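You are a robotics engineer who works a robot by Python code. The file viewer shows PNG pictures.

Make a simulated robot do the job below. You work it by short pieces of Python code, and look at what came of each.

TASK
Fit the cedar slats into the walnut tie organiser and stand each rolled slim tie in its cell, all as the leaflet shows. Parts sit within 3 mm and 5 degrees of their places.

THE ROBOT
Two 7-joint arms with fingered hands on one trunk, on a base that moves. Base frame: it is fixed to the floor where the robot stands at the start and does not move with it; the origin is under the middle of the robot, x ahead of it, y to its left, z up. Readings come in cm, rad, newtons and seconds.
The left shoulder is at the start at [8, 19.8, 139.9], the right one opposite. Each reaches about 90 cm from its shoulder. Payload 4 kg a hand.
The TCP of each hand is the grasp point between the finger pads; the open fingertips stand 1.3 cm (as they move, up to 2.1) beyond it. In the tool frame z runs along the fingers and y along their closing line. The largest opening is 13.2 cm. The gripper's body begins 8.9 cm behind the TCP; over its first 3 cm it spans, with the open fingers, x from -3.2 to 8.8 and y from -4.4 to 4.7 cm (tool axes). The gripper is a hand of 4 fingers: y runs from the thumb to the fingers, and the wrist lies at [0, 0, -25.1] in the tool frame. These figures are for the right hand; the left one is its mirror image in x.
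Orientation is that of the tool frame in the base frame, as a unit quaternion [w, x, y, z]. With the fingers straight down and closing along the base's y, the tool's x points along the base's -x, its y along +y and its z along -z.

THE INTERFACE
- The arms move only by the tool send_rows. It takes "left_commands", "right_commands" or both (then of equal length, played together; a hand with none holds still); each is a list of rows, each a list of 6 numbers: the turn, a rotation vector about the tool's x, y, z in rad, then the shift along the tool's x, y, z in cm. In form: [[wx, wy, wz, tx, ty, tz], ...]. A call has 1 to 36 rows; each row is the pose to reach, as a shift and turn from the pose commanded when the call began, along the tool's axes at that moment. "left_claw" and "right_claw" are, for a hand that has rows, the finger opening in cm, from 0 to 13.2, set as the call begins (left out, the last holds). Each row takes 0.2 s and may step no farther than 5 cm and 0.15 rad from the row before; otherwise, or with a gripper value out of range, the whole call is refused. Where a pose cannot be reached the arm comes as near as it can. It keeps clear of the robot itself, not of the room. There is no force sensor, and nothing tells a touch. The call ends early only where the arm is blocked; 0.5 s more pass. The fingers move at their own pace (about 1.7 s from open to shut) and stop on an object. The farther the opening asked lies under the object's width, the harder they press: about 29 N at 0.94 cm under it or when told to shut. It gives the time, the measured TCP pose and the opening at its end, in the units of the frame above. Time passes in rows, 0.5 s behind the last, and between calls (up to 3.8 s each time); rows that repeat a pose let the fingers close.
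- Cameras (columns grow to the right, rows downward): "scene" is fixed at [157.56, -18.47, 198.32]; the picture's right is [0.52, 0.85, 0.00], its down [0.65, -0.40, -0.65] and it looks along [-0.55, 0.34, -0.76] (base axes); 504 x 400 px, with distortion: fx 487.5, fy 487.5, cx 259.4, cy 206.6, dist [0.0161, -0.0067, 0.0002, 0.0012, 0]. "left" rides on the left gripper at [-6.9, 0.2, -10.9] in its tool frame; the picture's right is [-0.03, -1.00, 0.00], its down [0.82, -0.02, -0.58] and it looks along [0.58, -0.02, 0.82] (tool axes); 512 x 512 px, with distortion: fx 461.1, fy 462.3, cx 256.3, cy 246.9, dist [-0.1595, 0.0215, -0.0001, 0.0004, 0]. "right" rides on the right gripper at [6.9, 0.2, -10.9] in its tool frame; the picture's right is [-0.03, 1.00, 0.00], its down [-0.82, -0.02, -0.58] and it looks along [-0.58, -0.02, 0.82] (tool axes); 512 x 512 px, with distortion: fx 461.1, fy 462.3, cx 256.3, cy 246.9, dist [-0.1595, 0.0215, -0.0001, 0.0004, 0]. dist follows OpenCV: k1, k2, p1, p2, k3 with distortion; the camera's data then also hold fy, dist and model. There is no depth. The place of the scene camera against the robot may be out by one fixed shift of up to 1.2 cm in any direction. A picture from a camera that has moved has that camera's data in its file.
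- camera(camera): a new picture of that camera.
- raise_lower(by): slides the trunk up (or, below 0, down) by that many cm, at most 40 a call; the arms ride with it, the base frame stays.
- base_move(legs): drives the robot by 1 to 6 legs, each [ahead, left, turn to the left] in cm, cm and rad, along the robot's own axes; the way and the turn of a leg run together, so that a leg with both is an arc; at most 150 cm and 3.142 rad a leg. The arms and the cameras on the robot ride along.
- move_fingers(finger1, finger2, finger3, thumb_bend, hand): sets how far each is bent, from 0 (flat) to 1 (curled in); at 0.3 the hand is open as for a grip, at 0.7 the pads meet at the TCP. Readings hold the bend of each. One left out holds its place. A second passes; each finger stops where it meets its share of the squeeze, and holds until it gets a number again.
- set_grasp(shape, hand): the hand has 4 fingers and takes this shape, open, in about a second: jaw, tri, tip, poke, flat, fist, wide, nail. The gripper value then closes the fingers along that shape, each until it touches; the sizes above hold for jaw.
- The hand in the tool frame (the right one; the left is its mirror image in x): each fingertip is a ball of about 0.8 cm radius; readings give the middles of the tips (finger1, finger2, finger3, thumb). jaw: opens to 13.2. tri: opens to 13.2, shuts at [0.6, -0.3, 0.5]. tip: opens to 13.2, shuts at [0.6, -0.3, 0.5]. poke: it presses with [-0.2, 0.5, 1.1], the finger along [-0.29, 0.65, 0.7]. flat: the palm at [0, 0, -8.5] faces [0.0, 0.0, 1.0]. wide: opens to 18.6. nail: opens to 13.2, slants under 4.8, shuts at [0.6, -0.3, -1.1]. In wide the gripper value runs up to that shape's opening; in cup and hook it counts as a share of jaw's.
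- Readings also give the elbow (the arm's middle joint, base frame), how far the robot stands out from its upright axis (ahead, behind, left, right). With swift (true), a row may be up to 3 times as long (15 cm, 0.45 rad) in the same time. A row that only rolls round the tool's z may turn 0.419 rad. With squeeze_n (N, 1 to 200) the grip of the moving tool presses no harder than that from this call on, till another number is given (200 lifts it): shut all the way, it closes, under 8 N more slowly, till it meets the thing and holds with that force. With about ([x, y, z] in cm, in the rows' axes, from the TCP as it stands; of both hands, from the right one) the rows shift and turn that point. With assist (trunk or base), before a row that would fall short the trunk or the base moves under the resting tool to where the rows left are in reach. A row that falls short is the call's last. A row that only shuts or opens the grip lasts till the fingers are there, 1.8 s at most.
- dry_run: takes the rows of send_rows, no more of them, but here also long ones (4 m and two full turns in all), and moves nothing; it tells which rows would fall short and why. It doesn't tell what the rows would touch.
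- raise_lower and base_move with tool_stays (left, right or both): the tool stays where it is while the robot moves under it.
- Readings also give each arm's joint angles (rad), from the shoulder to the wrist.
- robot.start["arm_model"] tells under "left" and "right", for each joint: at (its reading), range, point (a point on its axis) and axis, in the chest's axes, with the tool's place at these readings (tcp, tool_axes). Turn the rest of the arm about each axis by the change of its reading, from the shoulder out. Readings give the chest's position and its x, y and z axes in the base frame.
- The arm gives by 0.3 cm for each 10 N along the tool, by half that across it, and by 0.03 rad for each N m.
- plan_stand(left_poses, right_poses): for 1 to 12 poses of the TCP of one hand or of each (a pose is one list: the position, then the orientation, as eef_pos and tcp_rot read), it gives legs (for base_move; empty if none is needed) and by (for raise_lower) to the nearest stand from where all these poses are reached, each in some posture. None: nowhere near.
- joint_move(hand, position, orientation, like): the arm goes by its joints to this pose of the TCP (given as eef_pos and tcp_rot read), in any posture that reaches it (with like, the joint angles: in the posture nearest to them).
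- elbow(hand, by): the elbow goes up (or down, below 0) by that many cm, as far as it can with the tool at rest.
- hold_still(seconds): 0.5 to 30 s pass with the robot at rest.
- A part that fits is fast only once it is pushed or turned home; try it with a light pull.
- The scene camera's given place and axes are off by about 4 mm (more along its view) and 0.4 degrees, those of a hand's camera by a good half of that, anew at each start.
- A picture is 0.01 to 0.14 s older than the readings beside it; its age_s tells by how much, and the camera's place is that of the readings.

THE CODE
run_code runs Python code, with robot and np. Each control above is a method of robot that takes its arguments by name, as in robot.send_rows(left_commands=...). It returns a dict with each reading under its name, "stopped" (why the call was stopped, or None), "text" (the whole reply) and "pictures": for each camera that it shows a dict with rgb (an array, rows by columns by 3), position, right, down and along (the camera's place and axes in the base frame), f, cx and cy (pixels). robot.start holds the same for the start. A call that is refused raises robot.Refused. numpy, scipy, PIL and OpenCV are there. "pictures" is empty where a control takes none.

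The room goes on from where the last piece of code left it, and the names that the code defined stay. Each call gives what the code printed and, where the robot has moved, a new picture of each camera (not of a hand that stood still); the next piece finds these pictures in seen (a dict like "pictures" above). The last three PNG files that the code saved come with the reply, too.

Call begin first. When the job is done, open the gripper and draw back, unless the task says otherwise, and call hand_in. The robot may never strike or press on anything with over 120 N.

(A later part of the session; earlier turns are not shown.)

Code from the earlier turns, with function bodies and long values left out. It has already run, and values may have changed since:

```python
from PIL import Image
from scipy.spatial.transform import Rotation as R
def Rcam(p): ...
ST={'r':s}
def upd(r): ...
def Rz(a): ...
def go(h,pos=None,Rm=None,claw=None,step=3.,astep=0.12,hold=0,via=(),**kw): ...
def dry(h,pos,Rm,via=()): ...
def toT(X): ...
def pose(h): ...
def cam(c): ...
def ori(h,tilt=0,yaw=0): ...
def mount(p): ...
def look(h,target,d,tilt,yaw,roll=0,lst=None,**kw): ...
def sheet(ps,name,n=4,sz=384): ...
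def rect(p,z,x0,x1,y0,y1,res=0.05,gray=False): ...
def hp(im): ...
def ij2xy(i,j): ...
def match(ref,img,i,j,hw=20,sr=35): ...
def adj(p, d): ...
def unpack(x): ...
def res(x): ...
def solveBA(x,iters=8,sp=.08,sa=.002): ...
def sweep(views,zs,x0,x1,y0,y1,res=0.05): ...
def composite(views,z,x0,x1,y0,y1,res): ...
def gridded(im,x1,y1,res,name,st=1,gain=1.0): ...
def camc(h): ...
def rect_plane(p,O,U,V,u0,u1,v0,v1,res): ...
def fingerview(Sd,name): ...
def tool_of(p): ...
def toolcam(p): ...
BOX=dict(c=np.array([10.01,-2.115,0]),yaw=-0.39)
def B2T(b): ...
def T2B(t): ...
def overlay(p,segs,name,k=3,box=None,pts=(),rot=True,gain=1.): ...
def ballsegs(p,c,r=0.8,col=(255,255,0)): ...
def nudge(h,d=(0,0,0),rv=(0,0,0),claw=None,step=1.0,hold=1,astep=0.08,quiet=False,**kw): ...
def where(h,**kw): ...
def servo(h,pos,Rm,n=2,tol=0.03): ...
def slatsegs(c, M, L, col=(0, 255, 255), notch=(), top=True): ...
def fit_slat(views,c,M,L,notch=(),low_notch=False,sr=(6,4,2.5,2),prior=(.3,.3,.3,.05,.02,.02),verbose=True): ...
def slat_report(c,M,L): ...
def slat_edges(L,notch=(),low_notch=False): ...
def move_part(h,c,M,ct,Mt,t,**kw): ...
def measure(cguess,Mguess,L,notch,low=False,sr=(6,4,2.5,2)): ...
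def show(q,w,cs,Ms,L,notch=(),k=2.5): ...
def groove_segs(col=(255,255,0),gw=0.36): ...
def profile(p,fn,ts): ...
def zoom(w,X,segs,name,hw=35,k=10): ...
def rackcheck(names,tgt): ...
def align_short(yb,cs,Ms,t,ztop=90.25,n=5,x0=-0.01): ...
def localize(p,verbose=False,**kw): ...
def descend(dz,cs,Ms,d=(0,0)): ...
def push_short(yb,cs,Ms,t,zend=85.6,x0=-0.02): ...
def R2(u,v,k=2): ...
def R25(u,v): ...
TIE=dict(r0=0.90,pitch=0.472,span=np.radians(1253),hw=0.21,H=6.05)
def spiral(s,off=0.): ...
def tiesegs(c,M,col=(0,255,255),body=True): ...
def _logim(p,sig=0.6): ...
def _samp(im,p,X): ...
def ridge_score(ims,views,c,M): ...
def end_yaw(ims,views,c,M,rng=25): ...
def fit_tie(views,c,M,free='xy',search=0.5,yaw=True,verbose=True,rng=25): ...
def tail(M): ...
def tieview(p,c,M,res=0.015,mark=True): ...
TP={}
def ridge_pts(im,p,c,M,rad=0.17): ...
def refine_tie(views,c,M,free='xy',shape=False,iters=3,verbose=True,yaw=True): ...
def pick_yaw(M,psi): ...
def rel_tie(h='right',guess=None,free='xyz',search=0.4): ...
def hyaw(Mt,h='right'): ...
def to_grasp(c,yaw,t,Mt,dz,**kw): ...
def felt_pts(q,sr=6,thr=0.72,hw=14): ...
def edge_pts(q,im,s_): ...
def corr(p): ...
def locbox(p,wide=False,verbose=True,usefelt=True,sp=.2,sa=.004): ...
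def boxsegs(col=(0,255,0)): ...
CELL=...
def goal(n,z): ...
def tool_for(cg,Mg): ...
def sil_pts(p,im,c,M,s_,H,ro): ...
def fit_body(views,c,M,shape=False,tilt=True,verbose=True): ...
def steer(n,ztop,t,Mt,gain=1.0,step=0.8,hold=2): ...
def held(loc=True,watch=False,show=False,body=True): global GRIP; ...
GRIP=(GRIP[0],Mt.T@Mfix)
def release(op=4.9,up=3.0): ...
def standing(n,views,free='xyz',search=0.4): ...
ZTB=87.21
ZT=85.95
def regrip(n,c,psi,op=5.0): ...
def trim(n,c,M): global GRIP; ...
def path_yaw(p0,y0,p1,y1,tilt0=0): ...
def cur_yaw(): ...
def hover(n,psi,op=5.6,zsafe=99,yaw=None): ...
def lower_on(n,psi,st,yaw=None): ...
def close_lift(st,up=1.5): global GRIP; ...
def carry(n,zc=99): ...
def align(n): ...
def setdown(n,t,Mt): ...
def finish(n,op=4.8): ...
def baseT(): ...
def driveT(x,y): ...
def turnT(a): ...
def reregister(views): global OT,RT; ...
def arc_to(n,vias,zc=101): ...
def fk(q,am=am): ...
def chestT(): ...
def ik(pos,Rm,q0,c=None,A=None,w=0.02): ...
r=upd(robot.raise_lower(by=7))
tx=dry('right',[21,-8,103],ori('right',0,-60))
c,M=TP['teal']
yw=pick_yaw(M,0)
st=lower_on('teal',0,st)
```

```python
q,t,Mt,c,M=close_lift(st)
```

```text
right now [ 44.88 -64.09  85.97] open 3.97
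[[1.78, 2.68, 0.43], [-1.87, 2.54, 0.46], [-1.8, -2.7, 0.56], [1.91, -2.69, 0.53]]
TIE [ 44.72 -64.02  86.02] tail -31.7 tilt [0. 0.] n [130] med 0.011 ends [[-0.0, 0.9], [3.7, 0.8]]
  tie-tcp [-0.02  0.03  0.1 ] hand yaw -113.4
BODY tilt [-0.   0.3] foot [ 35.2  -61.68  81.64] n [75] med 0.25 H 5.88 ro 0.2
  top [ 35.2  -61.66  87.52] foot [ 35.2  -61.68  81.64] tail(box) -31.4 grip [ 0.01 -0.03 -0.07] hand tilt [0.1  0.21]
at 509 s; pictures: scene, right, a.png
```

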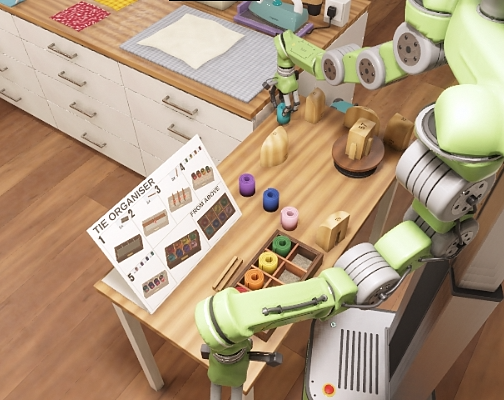

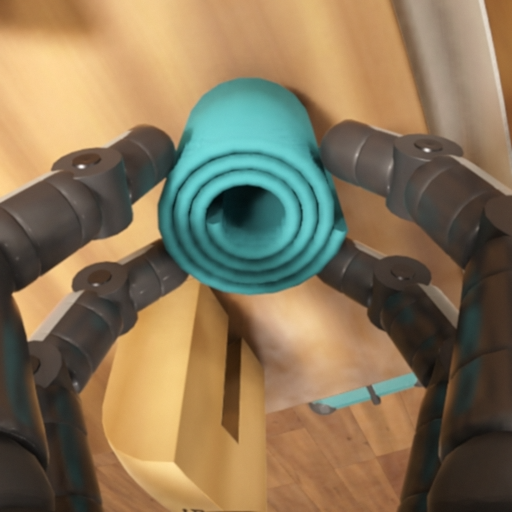

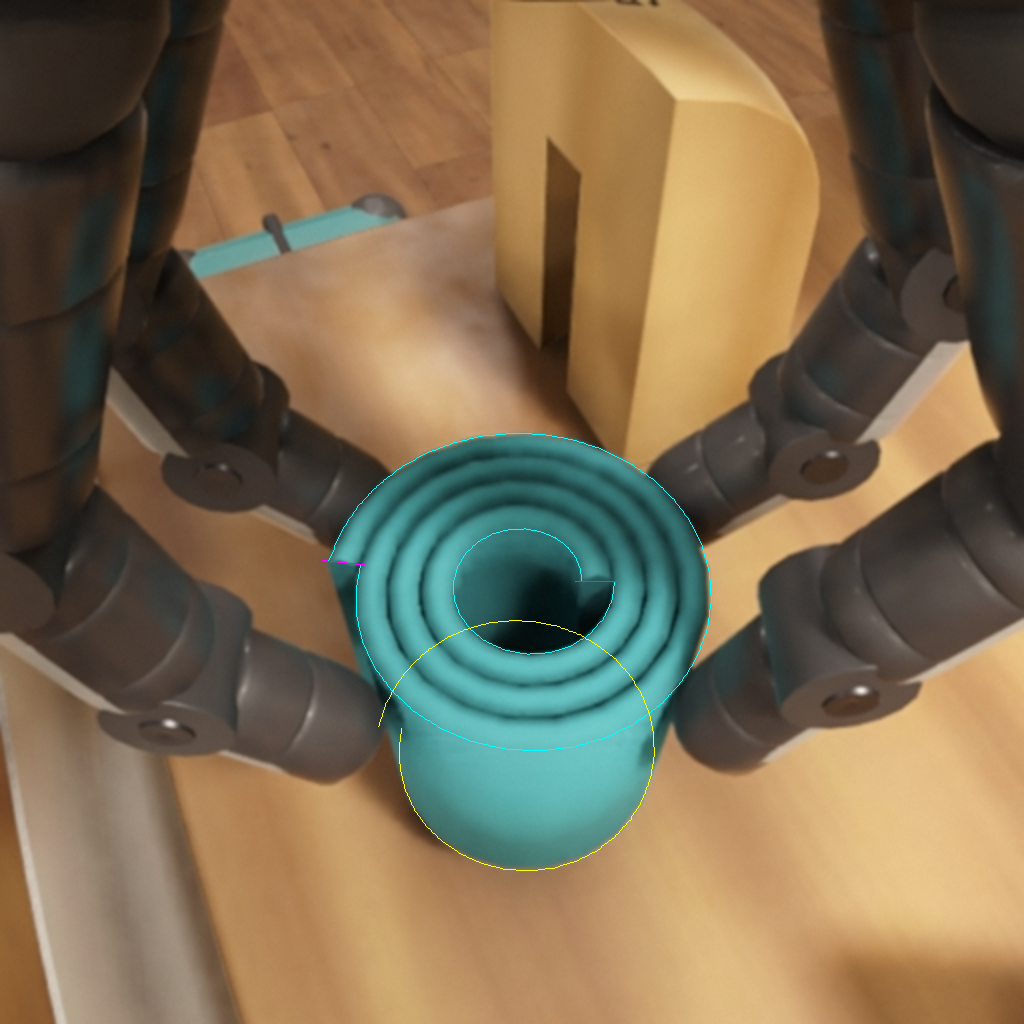

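```python
p0,M0=pose('right')
go('right',[p0[0],p0[1],102],M0,step=1.5,hold=1)
via=[(np.array([39,-47,102.]),ori('right',0,-70))]
tx=dry('right',[33,-30,102],ori('right',0,-25),via=via);print(tx[:200])
if tx.startswith('every'):
    go('right',[33,-30,102],ori('right',0,-25),via=via,step=2.5,hold=1)
    driveT(-33,-10)
    if carry('teal',zc=100):
        p=camc('right');q=locbox(p,wide=True,sa=.012)
        t,Mt=tool_of(q);overlay(q,boxsegs()+tiesegs(t+Mt@GRIP[0],Mt@GRIP[1]),'a.png',k=2)
```

```text
right at [ 45.02 -64.07 101.99] err [-0.03 -0.03 -0.01] ang 0.0 open 3.97
every row is in reach
right fingertips at the last pose, as now bent (base frame): [[68.7, 35.9, 101.5], [65.1, 36.1, 101.5], [65.2, 41.4, 101.5], [68.9, 41.3, 101.5]]
right at [ 33.15 -29.96 101.95] err [ 0.15  0.04 -0.05] ang 0.46 open 3.87
base (array([-32.6 ,  -9.93,   0.  ]), np.float64(24.077002899423746))
place yaw 0.49209579955878674 every row is in reach
right fingertips at the last pose, as now bent (base frame): [[109.3, 13.2, 86.6], [106.0, 11.8, 86.6], [103.8, 16.6, 86.6], [107.0, 18.2, 86.6]]
right at [ 6.69  7.89 95.06] err [-0.01 -0.27  0.13] ang 0.33 open 3.94
[-0.508, -0.208, 0.904, 1.121, 2.307, 2.306, 1.655]
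 loc right felt 22 edges 143 med 0.28 shift [-0.14  0.06 -0.1 ] rot [-0.05 -0.25  0.11]
at 523 s; pictures: scene, right, left, a.png
```

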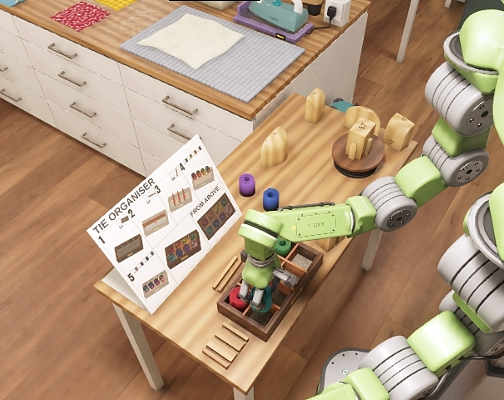

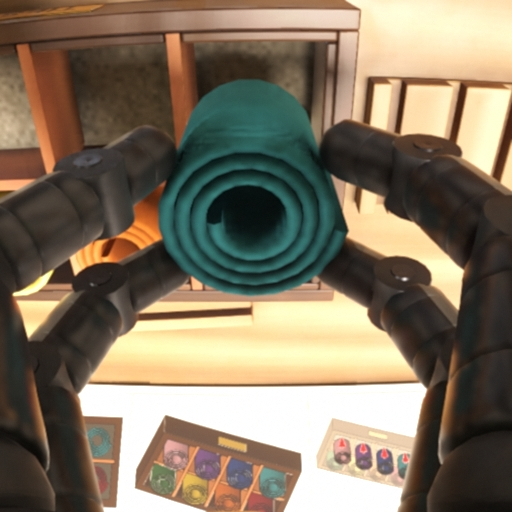

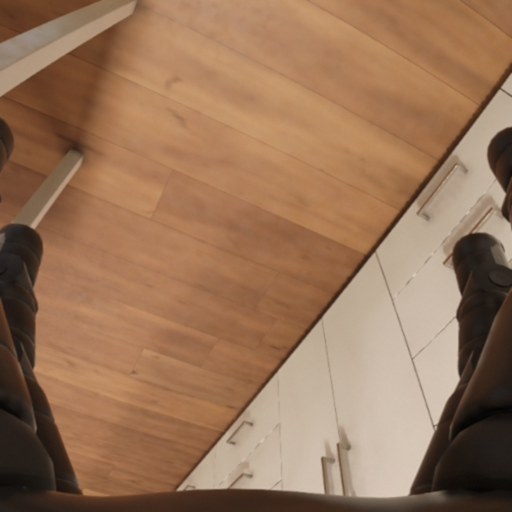

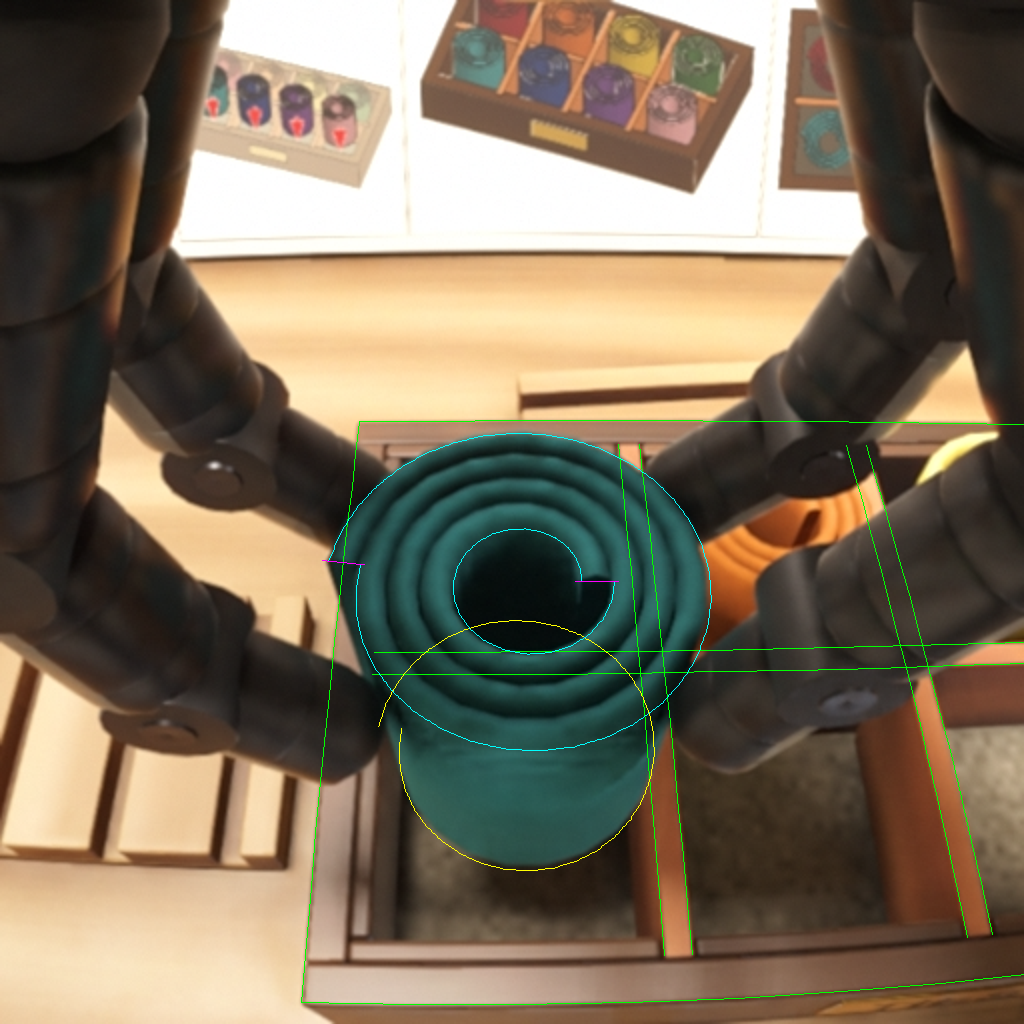

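```python
q,t,Mt,c,M=align('teal');print(CELL['teal'])
```

```text
loc right felt 23 edges 137 med 0.27 shift [-0.14  0.06 -0.1 ] rot [-0.03 -0.25  0.1 ]
BODY tilt [-0.1  0.6] foot [-3.47 10.06 89.33] n [71] med 0.32 H 5.88 ro 0.2
  top [-3.47 10.12 95.21] foot [-3.47 10.06 89.33] tail(box) 88.5 grip [-0.01  0.   -0.15] hand tilt [-0.5 -0.2]
 loc right felt 9 edges 81 med 0.57 shift [-0.32  0.21  0.27] rot [-0.84  0.41  3.27]
BODY tilt [0.7 1.1] foot [-3.7  10.36 86.57] n [75] med 0.19 H 5.88 ro 0.2
  top [-3.63 10.48 92.45] foot [-3.7  10.36 86.57] tail(box) 84.0 grip [-0.02  0.   -0.15] hand tilt [-1.06 -0.76]
 loc right felt 7 edges 121 med 0.28 shift [-0.05  0.17 -0.06] rot [-0.2  -0.28  0.12]
BODY tilt [-0.4 -0.7] foot [-3.08  9.99 85.77] n [76] med 0.19 H 5.88 ro 0.2
  top [-3.12  9.92 91.65] foot [-3.08  9.99 85.77] tail(box) 76.8 grip [-0.03  0.   -0.13] hand tilt [0.1  1.15]
(-3.395, 10.185)
at 525 s; pictures: scene, right, a.png
```

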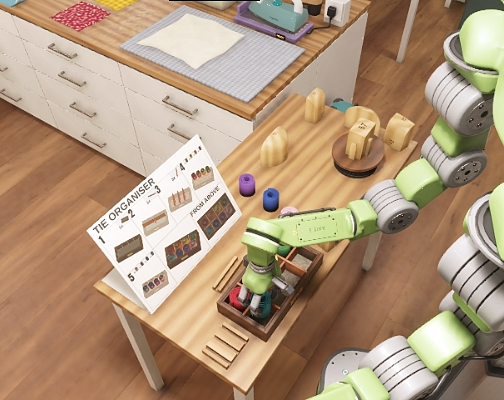

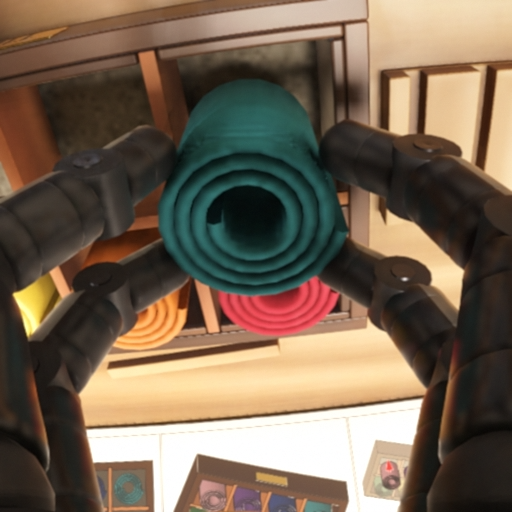

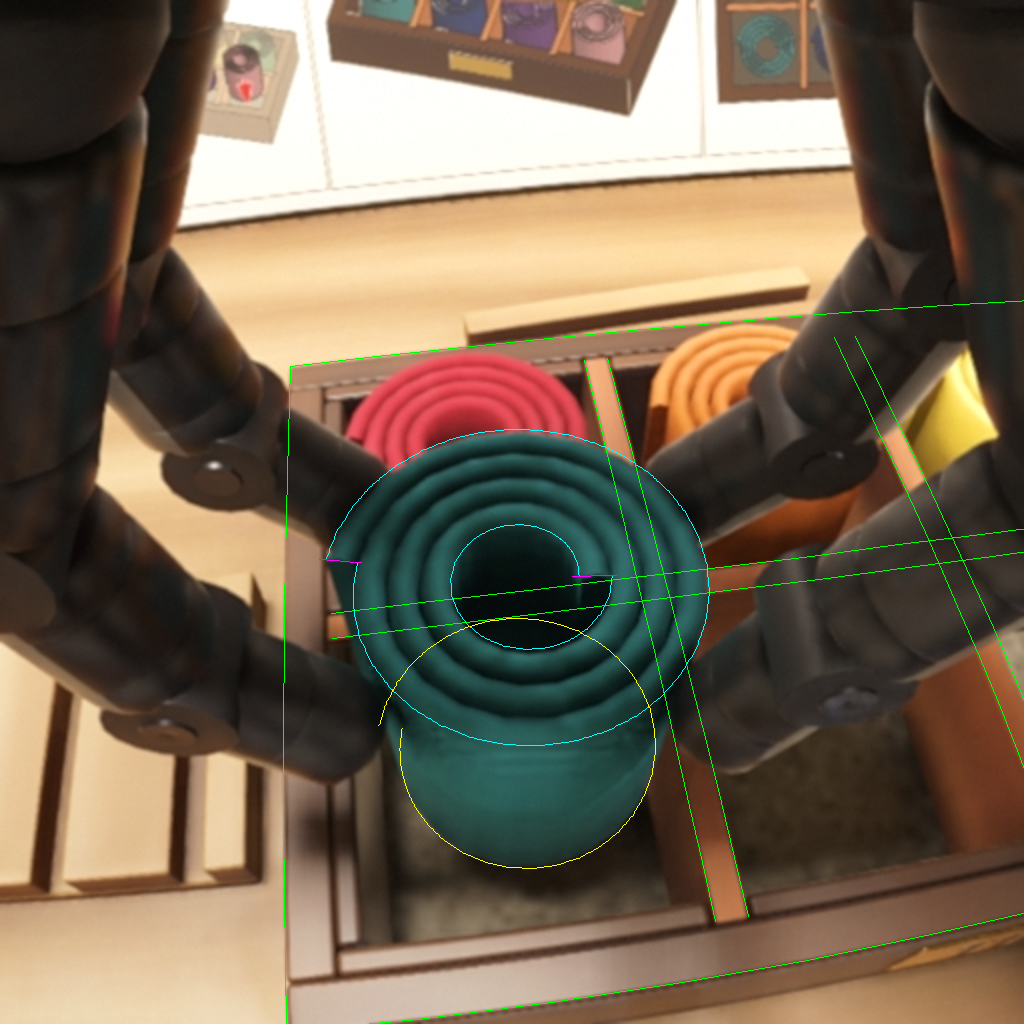

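```python
nudge('right',(0,0,0.8),hold=1,quiet=True)
p=camc('right');t,Mt=tool_of(p);print('hand yaw',hyaw(Mt),t)
for uf in (True,False):
    q=locbox(p,usefelt=uf);print(T2B(tool_of(q)[0]))
c,M=t+Mt@GRIP[0],Mt@GRIP[1];print('tail-yaw',tail(M)-hyaw(Mt))
M2=Rz(hyaw(Mt)+81.7-tail(M))@M
c2,M2=refine_tie([p],c,M2,free='xyz',yaw=False)
pk=st[0];cpk,Mpk=st[3],st[4]
a=np.hstack([tieview(p,c2,M2,mark=False),tieview(p,c2,M2)]);b=np.hstack([tieview(pk,cpk,Mpk,mark=False),tieview(pk,cpk,Mpk)])
Image.fromarray(np.vstack([a,b])).resize((1400,1400),Image.BICUBIC).save('a.png')
```

```text
hand yaw -6.1392407270526395 [ 6.97  7.8  92.26]
 loc right felt 9 edges 68 med 0.68 shift [-1.17  0.06  0.25] rot [ 0.04 -2.05  1.95]
[-3.88 10.16 92.76]
 loc right felt 0 edges 116 med 0.26 shift [-0.12  0.15 -0.03] rot [-0.15 -0.3   0.04]
[-3.18  9.99 92.27]
tail-yaw 82.51588990831924
TIE [ 7.01  7.8  92.38] tail 75.6 tilt [-0.1 -0.9] n [130] med 0.01 ends [[0.8, 0.8], [-0.2, 2.1]]
at 525 s; pictures: scene, right, a.png
```

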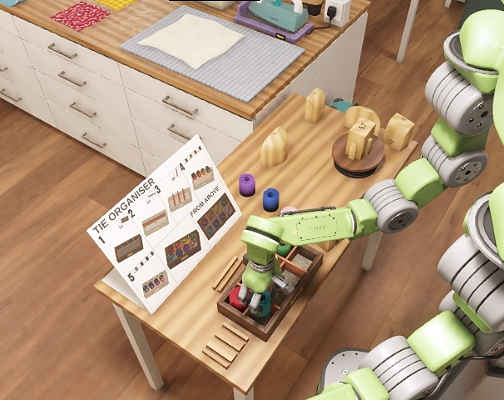

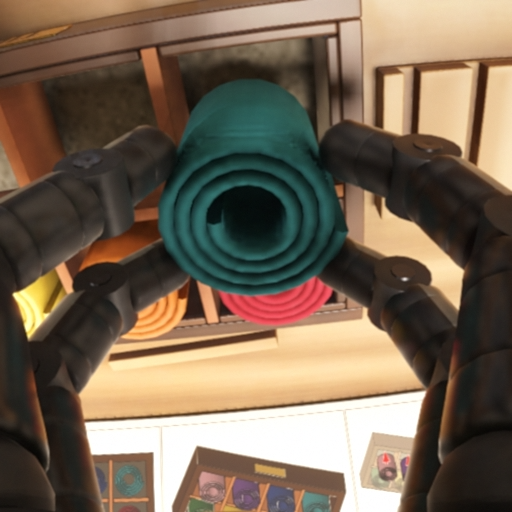

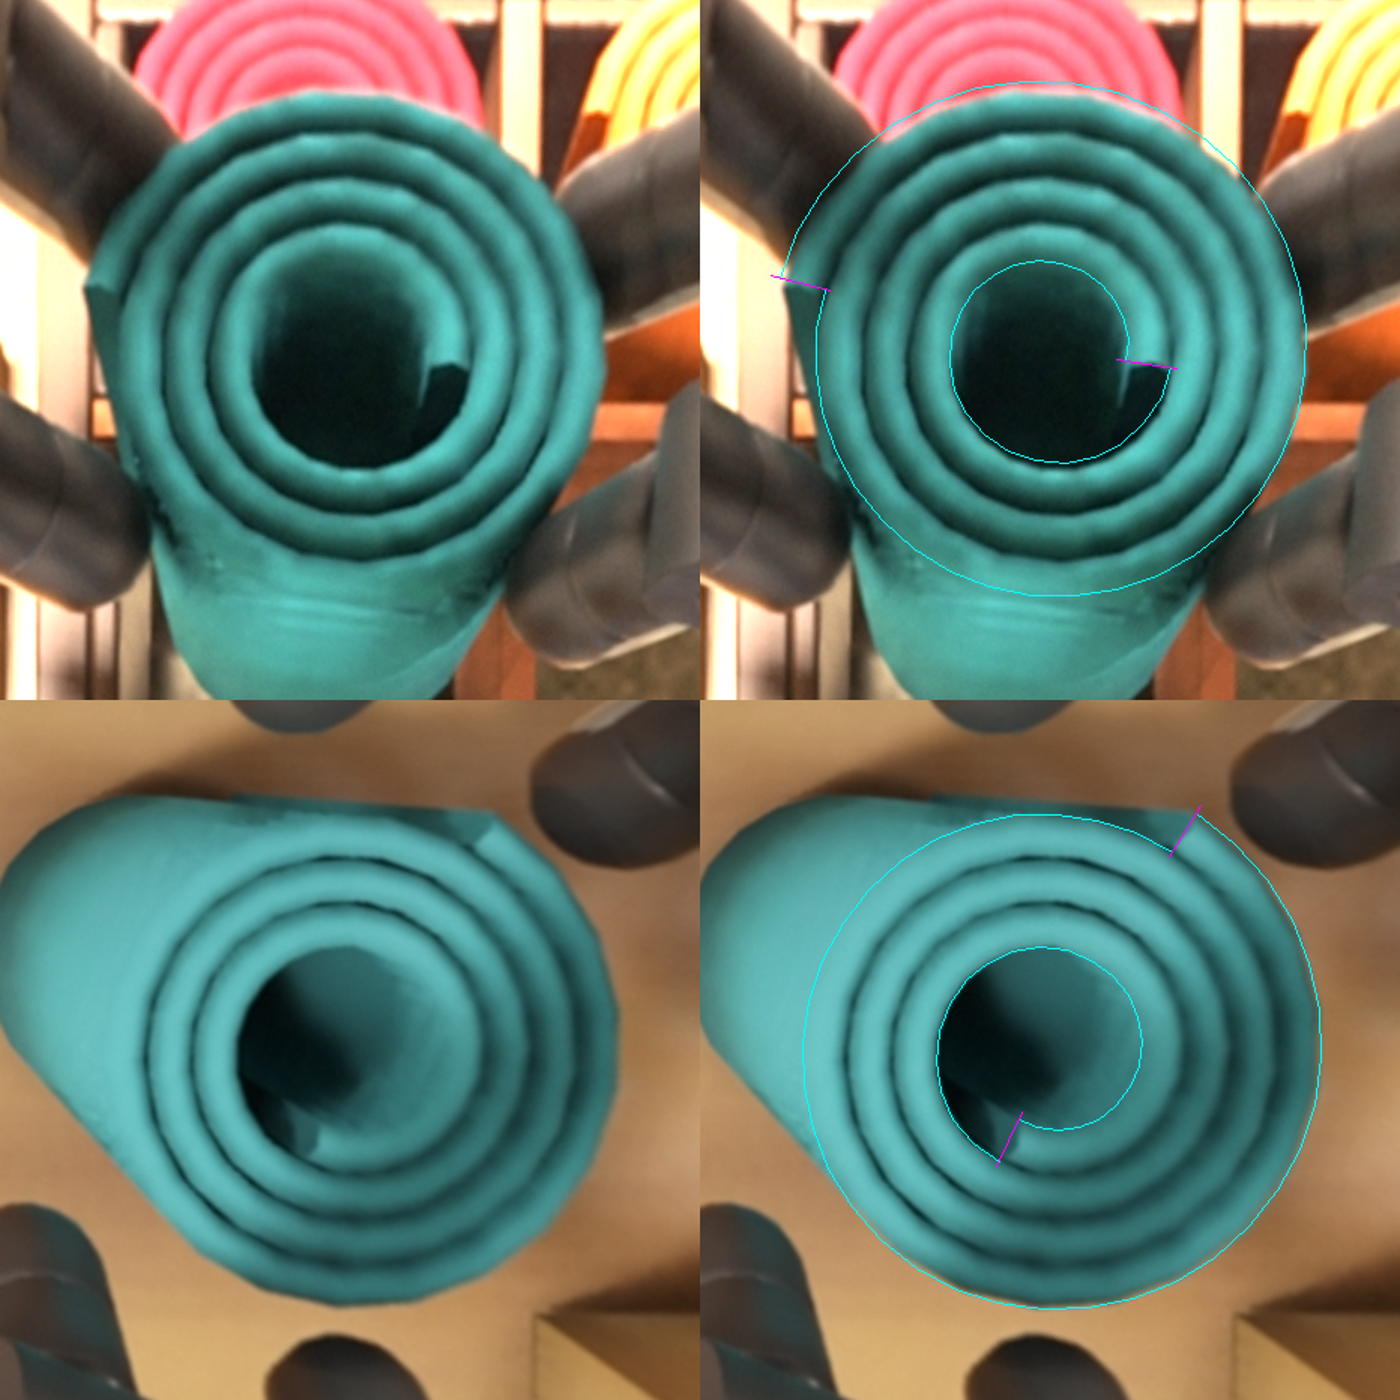

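```python
if '_locbox0' not in globals(): _locbox0=locbox
def locbox(p,wide=False,verbose=True,**kw):
    if wide: return _locbox0(p,wide=True,verbose=verbose,**kw)
    kw.pop('usefelt',None)
    qe=_locbox0(p,verbose=False,usefelt=False,**kw);qf=_locbox0(p,verbose=False,usefelt=True,**kw)
    ang=np.degrees(np.linalg.norm(R.from_matrix(Rcam(qe).T@Rcam(qf)).as_rotvec()));dd=np.linalg.norm(tool_of(qe)[0]-tool_of(qf)[0])
    q=qf if (ang<0.4 and dd<0.12) else qe
    if verbose: print(' loc','felt+edges' if q is qf else 'EDGES ONLY','diff',round(dd,2),round(ang,2),'tcp shift',tool_of(q)[0]-tool_of(p)[0],'rot',round(np.degrees(np.linalg.norm(R.from_matrix(Rcam(q).T@Rcam(p)).as_rotvec())),2))
    return q
def held(loc=True,watch=False,show=False,body=True):
    global GRIP
    q=corr(camc('right'))
    if loc: q=locbox(q,verbose=True)
    t,Mt=tool_of(q);c,M=t+Mt@GRIP[0],Mt@GRIP[1];vs=[q]
    for k in range(2 if body else 1):
        c,M=refine_tie([q],c,M,free='xyz',verbose=False,yaw=False)
        if body: M=fit_body(vs,c,M,verbose=False)
    e=end_yaw([_logim(q)],[q],c,M,12)
    GRIP=(Mt.T@(c-t),Mt.T@M);print('  top',T2B(c),'foot',T2B(c-M[:,2]*TIE['H']),'tail(box)',round(tail(M)-BOX['yaw'],1),'ends',np.round(e,1).tolist(),'grip',GRIP[0],'hand tilt',np.degrees(Mt[:2,2]))
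    if show: overlay(q,boxsegs()+tiesegs(c,M),'a.png',k=2)
    return q,t,Mt,c,M
M3=Rz(hyaw(Mt)+82.2-tail(M2))@M2;GRIP=(Mt.T@(c2-t),Mt.T@M3)
q,t,Mt,c,M=align('teal')
```

```text
loc EDGES ONLY diff 0.88 2.61 tcp shift [-0.06  0.13  0.01] rot 0.34
  top [-3.15  9.99 92.39] foot [-3.11 10.07 86.51] tail(box) 76.5 ends [[0.3, 0.8], [-0.7, 2.0]] grip [-0.03  0.   -0.12] hand tilt [0.08 1.18]
 loc felt+edges diff 0.02 0.14 tcp shift [-0.04  0.17 -0.17] rot 0.34
  top [-3.38 10.17 92.13] foot [-3.38 10.16 86.25] tail(box) 82.5 ends [[0.8, 0.9], [-0.8, 2.1]] grip [-0.04 -0.   -0.12] hand tilt [-0.16  0.23]
at 526 s; pictures: scene, right, a.png
```

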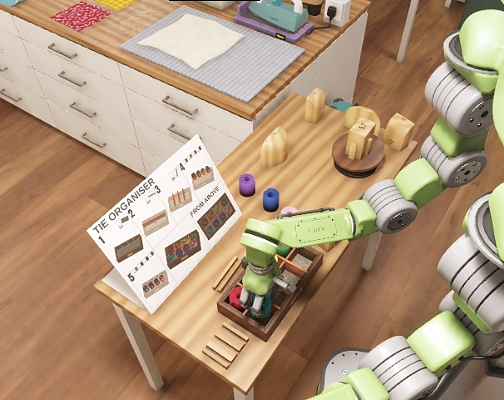

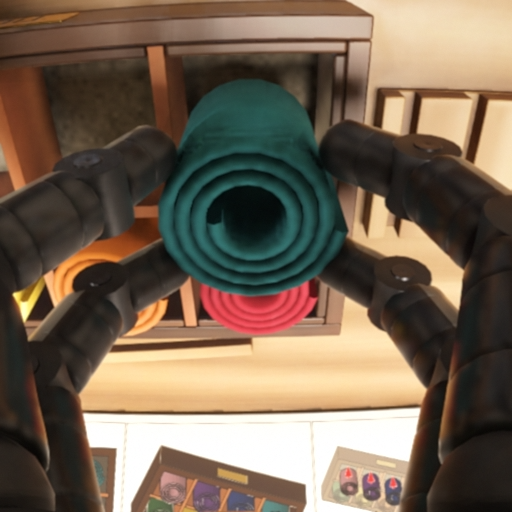

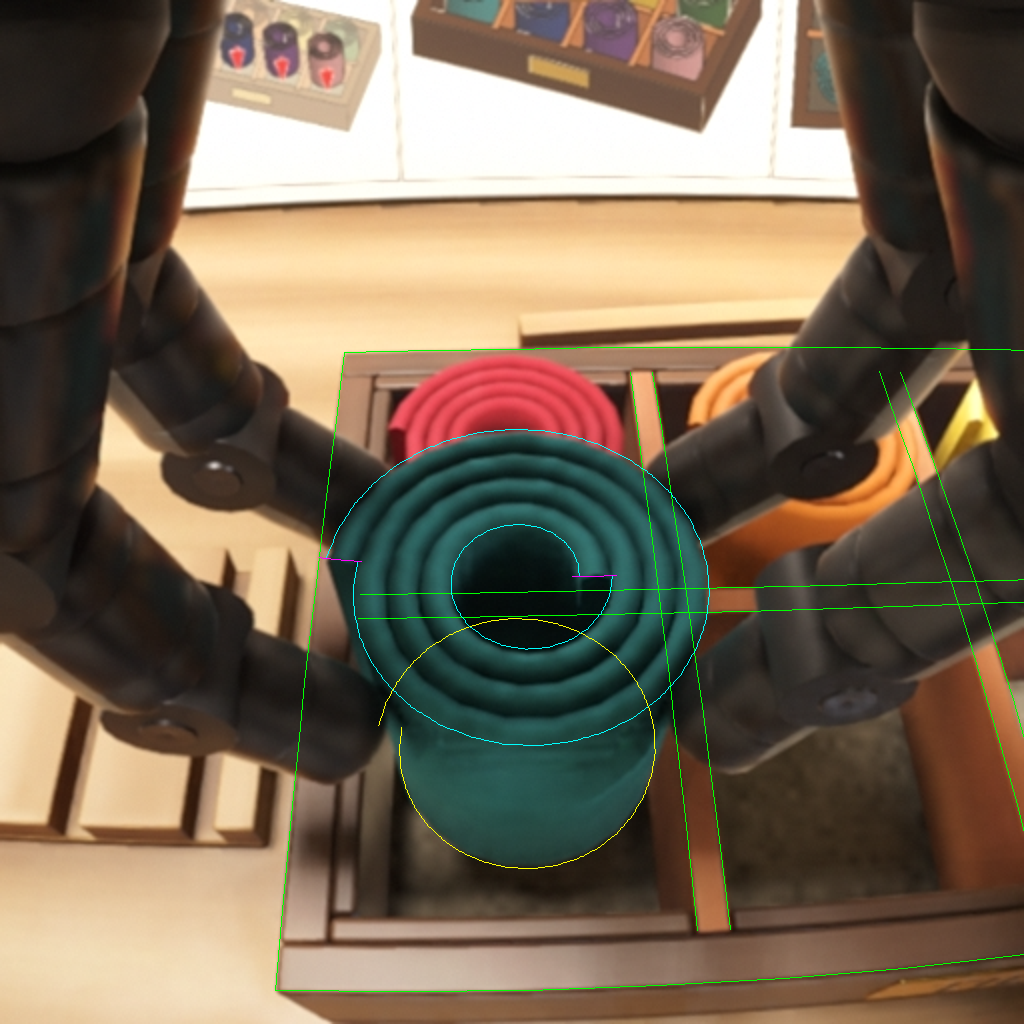

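```python
q,t,Mt,c,M=setdown('teal',t,Mt);print(ST['r']['right_joint angles'])
```

```text
loc felt+edges diff 0.02 0.22 tcp shift [-0.11  0.04 -0.01] rot 0.27
  top [-3.31 10.07 89.37] foot [-3.31 10.07 83.49] tail(box) 82.4 ends [[0.3, 0.9], [-0.7, 2.2]] grip [-0.04 -0.   -0.12] hand tilt [-0.22  0.27]
 loc felt+edges diff 0.0 0.06 tcp shift [ 0.04  0.01 -0.  ] rot 0.35
  top [-3.4  10.21 87.38] foot [-3.41 10.2  81.5 ] tail(box) 83.0 ends [[0.3, 1.0], [-0.6, 2.1]] grip [-0.04 -0.   -0.12] hand tilt [-0.36  0.15]
 loc felt+edges diff 0.0 0.06 tcp shift [-0.03  0.12  0.  ] rot 0.34
  top [-3.38 10.18 87.17] foot [-3.39 10.17 81.29] tail(box) 82.9 ends [[0.4, 1.1], [-0.5, 1.9]] grip [-0.04  0.   -0.12] hand tilt [-0.37  0.18]
[-0.506, -0.117, 0.653, 1.096, 2.494, 1.995, 1.838]
at 530 s; pictures: scene, right, a.png
```

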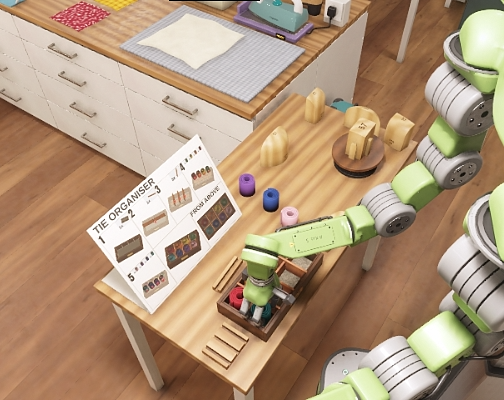

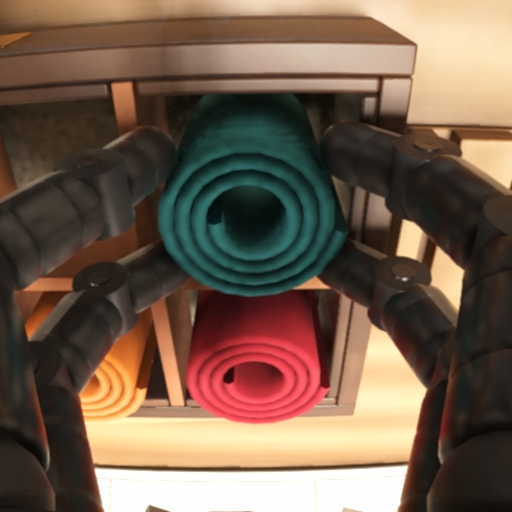

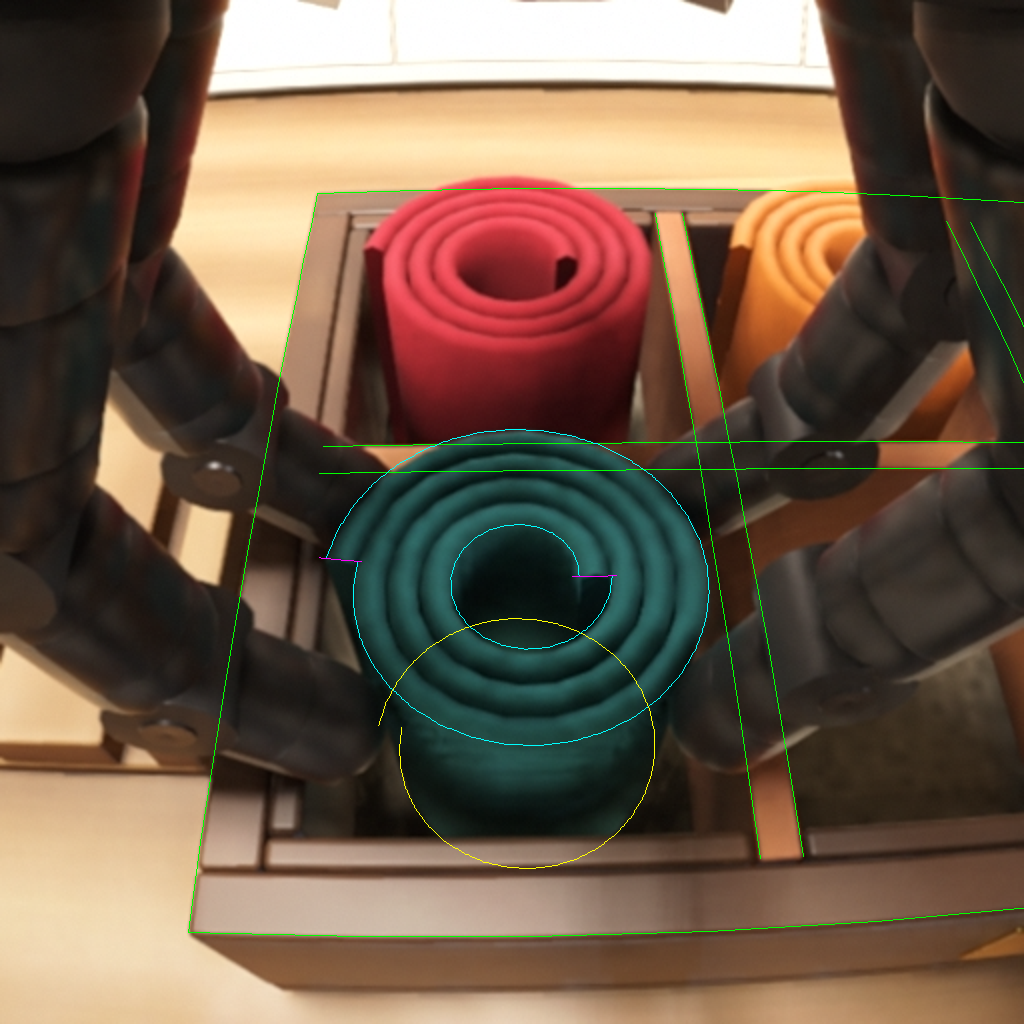

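```python
c,M=finish('teal')
nudge('right',(0,0,6),step=1.5,hold=1)
q=locbox(corr(camc('right')));standing('teal',[q]);standing('red',[q])
overlay(q,boxsegs()+sum([tiesegs(*goal(n,ZTB),body=False) for n in ('red','orange','teal')],[]),'a.png',k=2)
```

```text
loc felt+edges diff 0.02 0.2 tcp shift [-0.01  0.15 -0.03] rot 0.52
teal off [0.02 0.04] z 87.13 tail err 0.9
 loc EDGES ONLY diff 0.9 4.57 tcp shift [ 0.07 -0.01  0.04] rot 0.08
teal off [0.02 0.  ] z 87.18 tail err 0.9
right now [ 6.78  8.1  95.55] open 4.9
 loc felt+edges diff 0.03 0.16 tcp shift [-0.2   0.22 -0.12] rot 0.18
teal off [0.02 0.  ] z 87.21 tail err 1.3
red off [-0.04  0.07] z 87.25 tail err 0.0
at 534 s; pictures: scene, right, a.png
```

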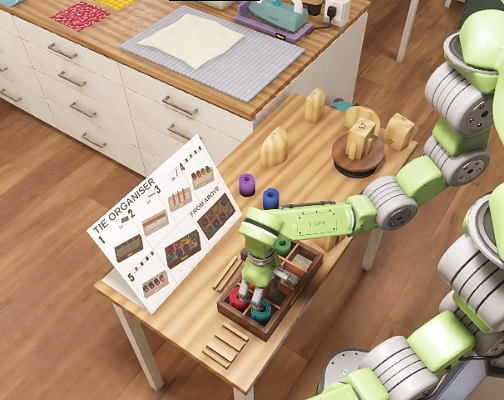

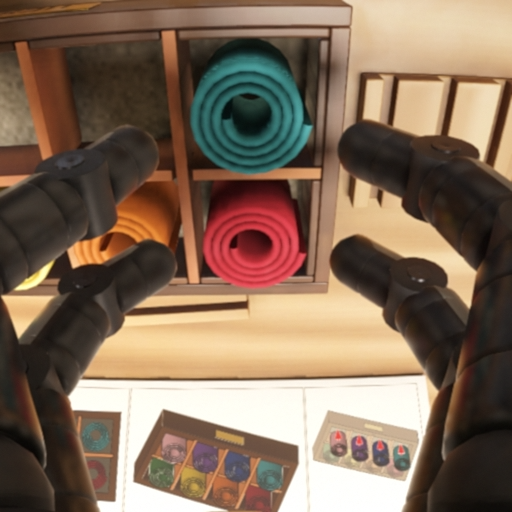

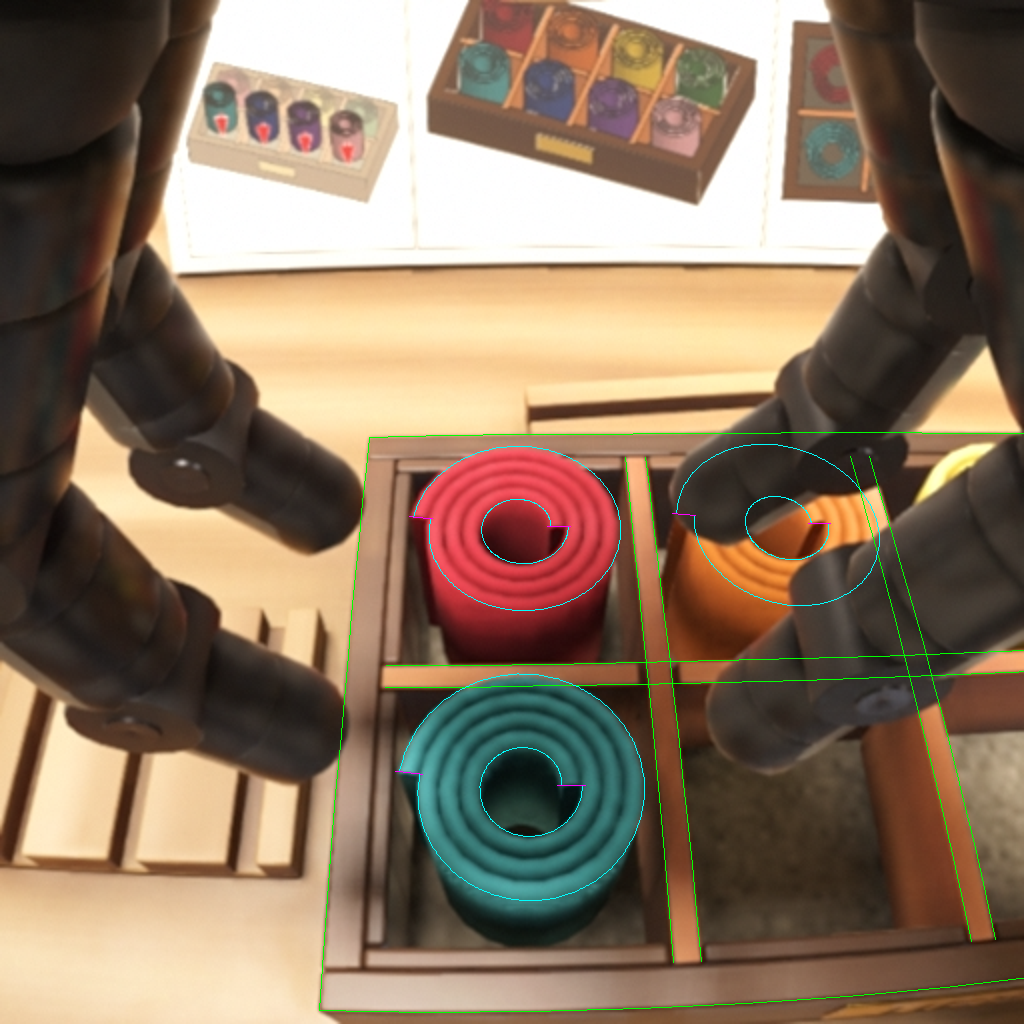

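```python
nudge('right',(0,0,3.5),step=1.5,hold=0,quiet=True)
st=hover('blue',90)
```

```text
pick yaw -29.819974673766183 every row is in reach
right fingertips at the last pose, as now bent (base frame): [[75.5, 35.1, 85.3], [71.9, 35.4, 85.3], [72.6, 41.8, 85.3], [76.2, 41.4, 85.3]]
right at [ 27.   -27.12  91.34] err [ 0.32 -0.32 -0.11] ang 0.15 open 5.6
[0.482, -0.045, 0.799, 0.927, 2.447, 2.066, 1.339] [ -3.83 -25.58 116.45]
TIE [ 26.59 -27.13  85.94] tail -37.0 tilt [0. 0.] n [130] med 0.005 ends [[0.0, 1.1], [0.7, 2.5]]
  tie-tcp [-0.29 -0.02 -5.28] hand yaw -30.0
at 540 s; pictures: scene, right, a.png
```

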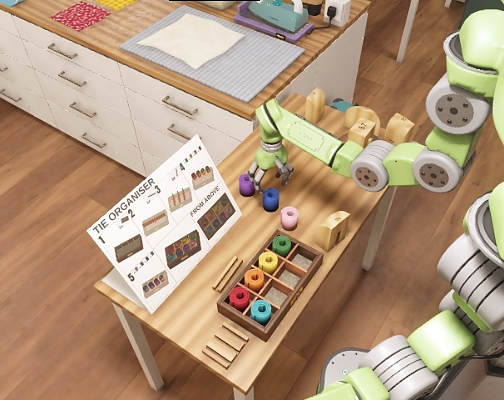

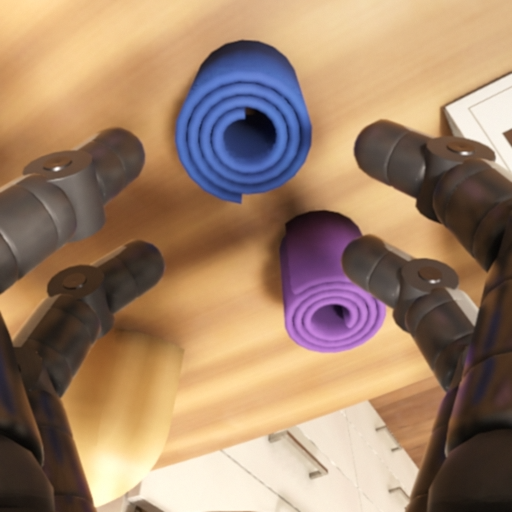

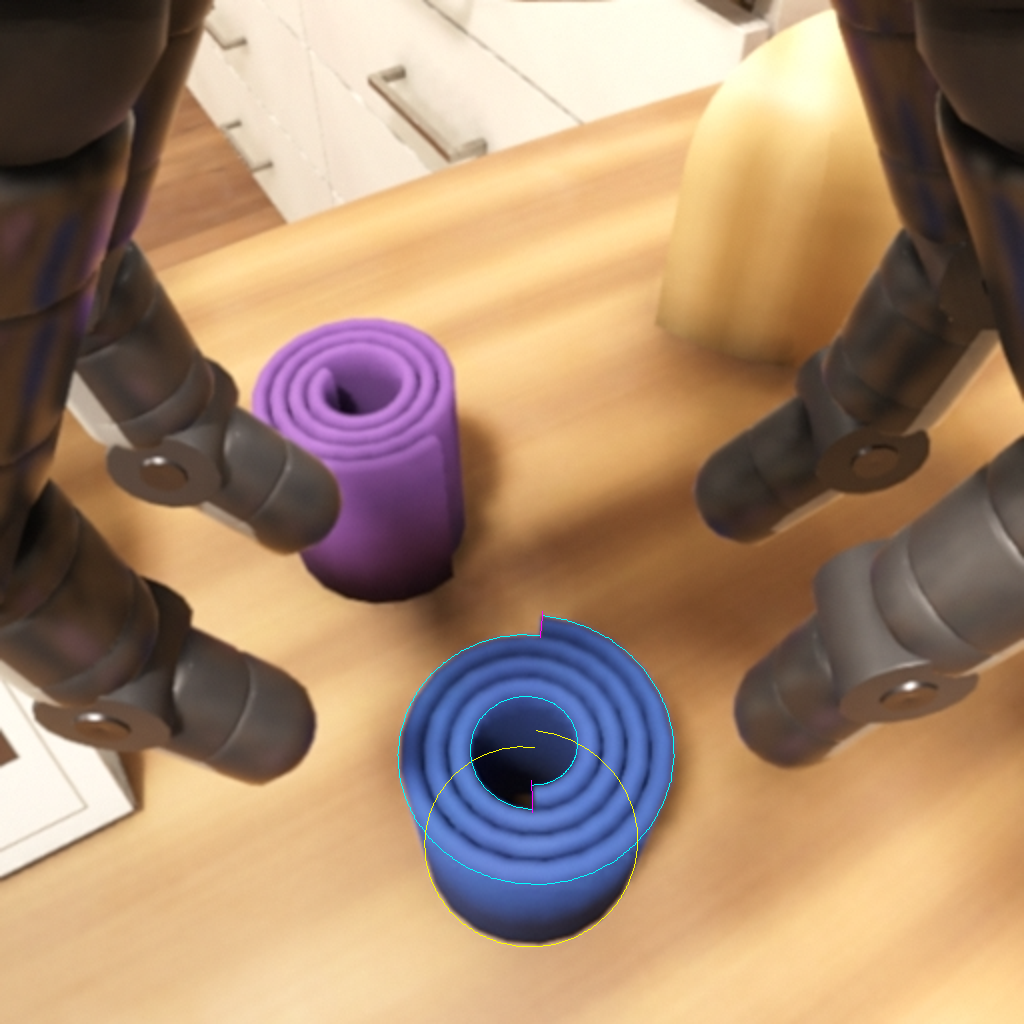

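```python
st=lower_on('blue',90,st)
```

```text
TIE [ 26.56 -27.12  86.04] tail -36.9 tilt [0. 0.] n [130] med 0.012 ends [[-0.0, 1.0], [1.1, 3.0]]
  tie-tcp [ 0.1  -0.13 -2.18] hand yaw -29.6
TIE [ 26.62 -27.1   85.97] tail -36.9 tilt [0. 0.] n [130] med 0.012 ends [[0.0, 1.3], [1.3, 2.6]]
  tie-tcp [ 0.09 -0.08 -0.05] hand yaw -29.0
at 543 s; pictures: scene, right, a.png
```

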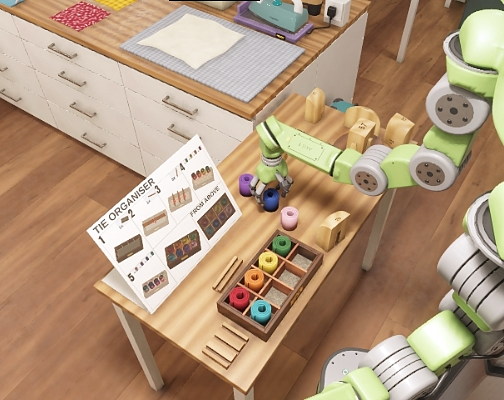

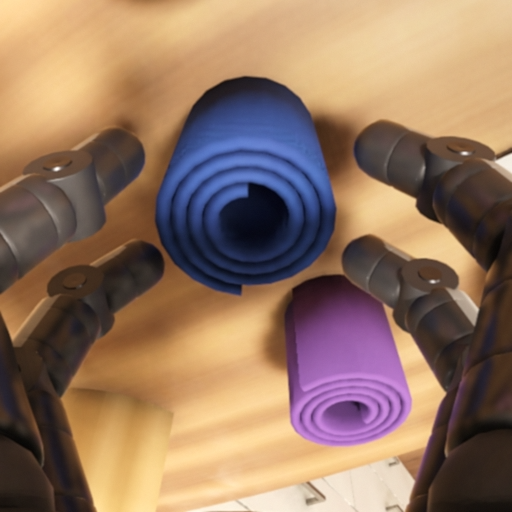

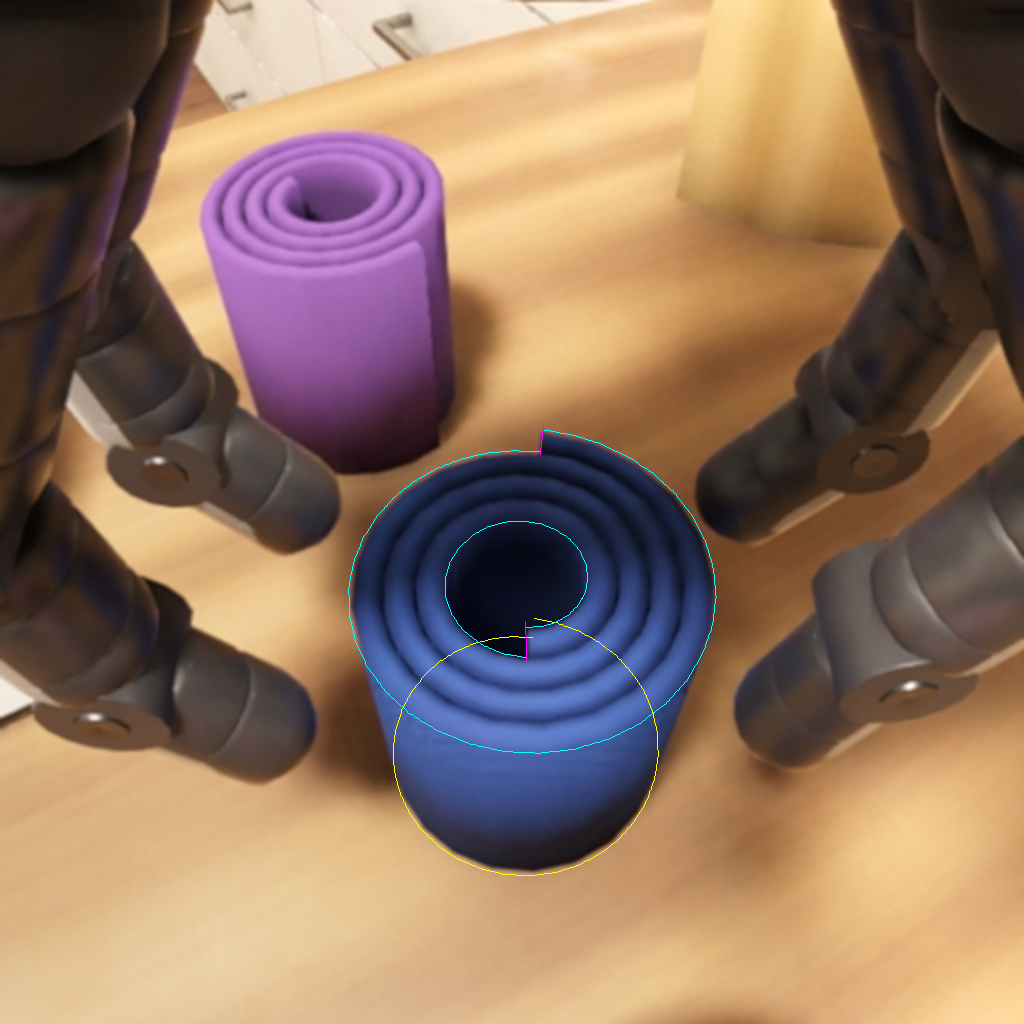

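```python
p_,t,Mt,c,M=st
nudge('right',(c-t)*0.8-[0,0,0.03],hold=1,quiet=True)
st=rel_tie(guess=(c,M))
q,t,Mt,c,M=close_lift(st)
```

```text
TIE [ 26.6  -26.99  86.06] tail -36.8 tilt [0. 0.] n [130] med 0.012 ends [[-0.0, 1.3], [1.3, 2.6]]
  tie-tcp [0.05 0.01 0.02] hand yaw -29.0
right now [ 26.54 -27.15  85.96] open 4.05
[[1.76, 2.65, 0.45], [-1.7, 2.58, 0.53], [-1.81, -2.79, 0.52], [1.86, -2.78, 0.5]]
TIE [ 26.53 -27.09  86.08] tail -37.3 tilt [0. 0.] n [130] med 0.01 ends [[0.0, 1.2], [1.5, 2.3]]
  tie-tcp [-0.04 -0.07  0.04] hand yaw -29.0
  top [ 16.5  -24.93  87.64] foot [ 16.56 -24.92  81.76] tail(box) -36.9 ends [[-0.1, 1.7], [1.6, 2.2]] grip [-0.02 -0.09 -0.01] hand tilt [ 0.15 -0.36]
at 547 s; pictures: scene, right, a.png
```

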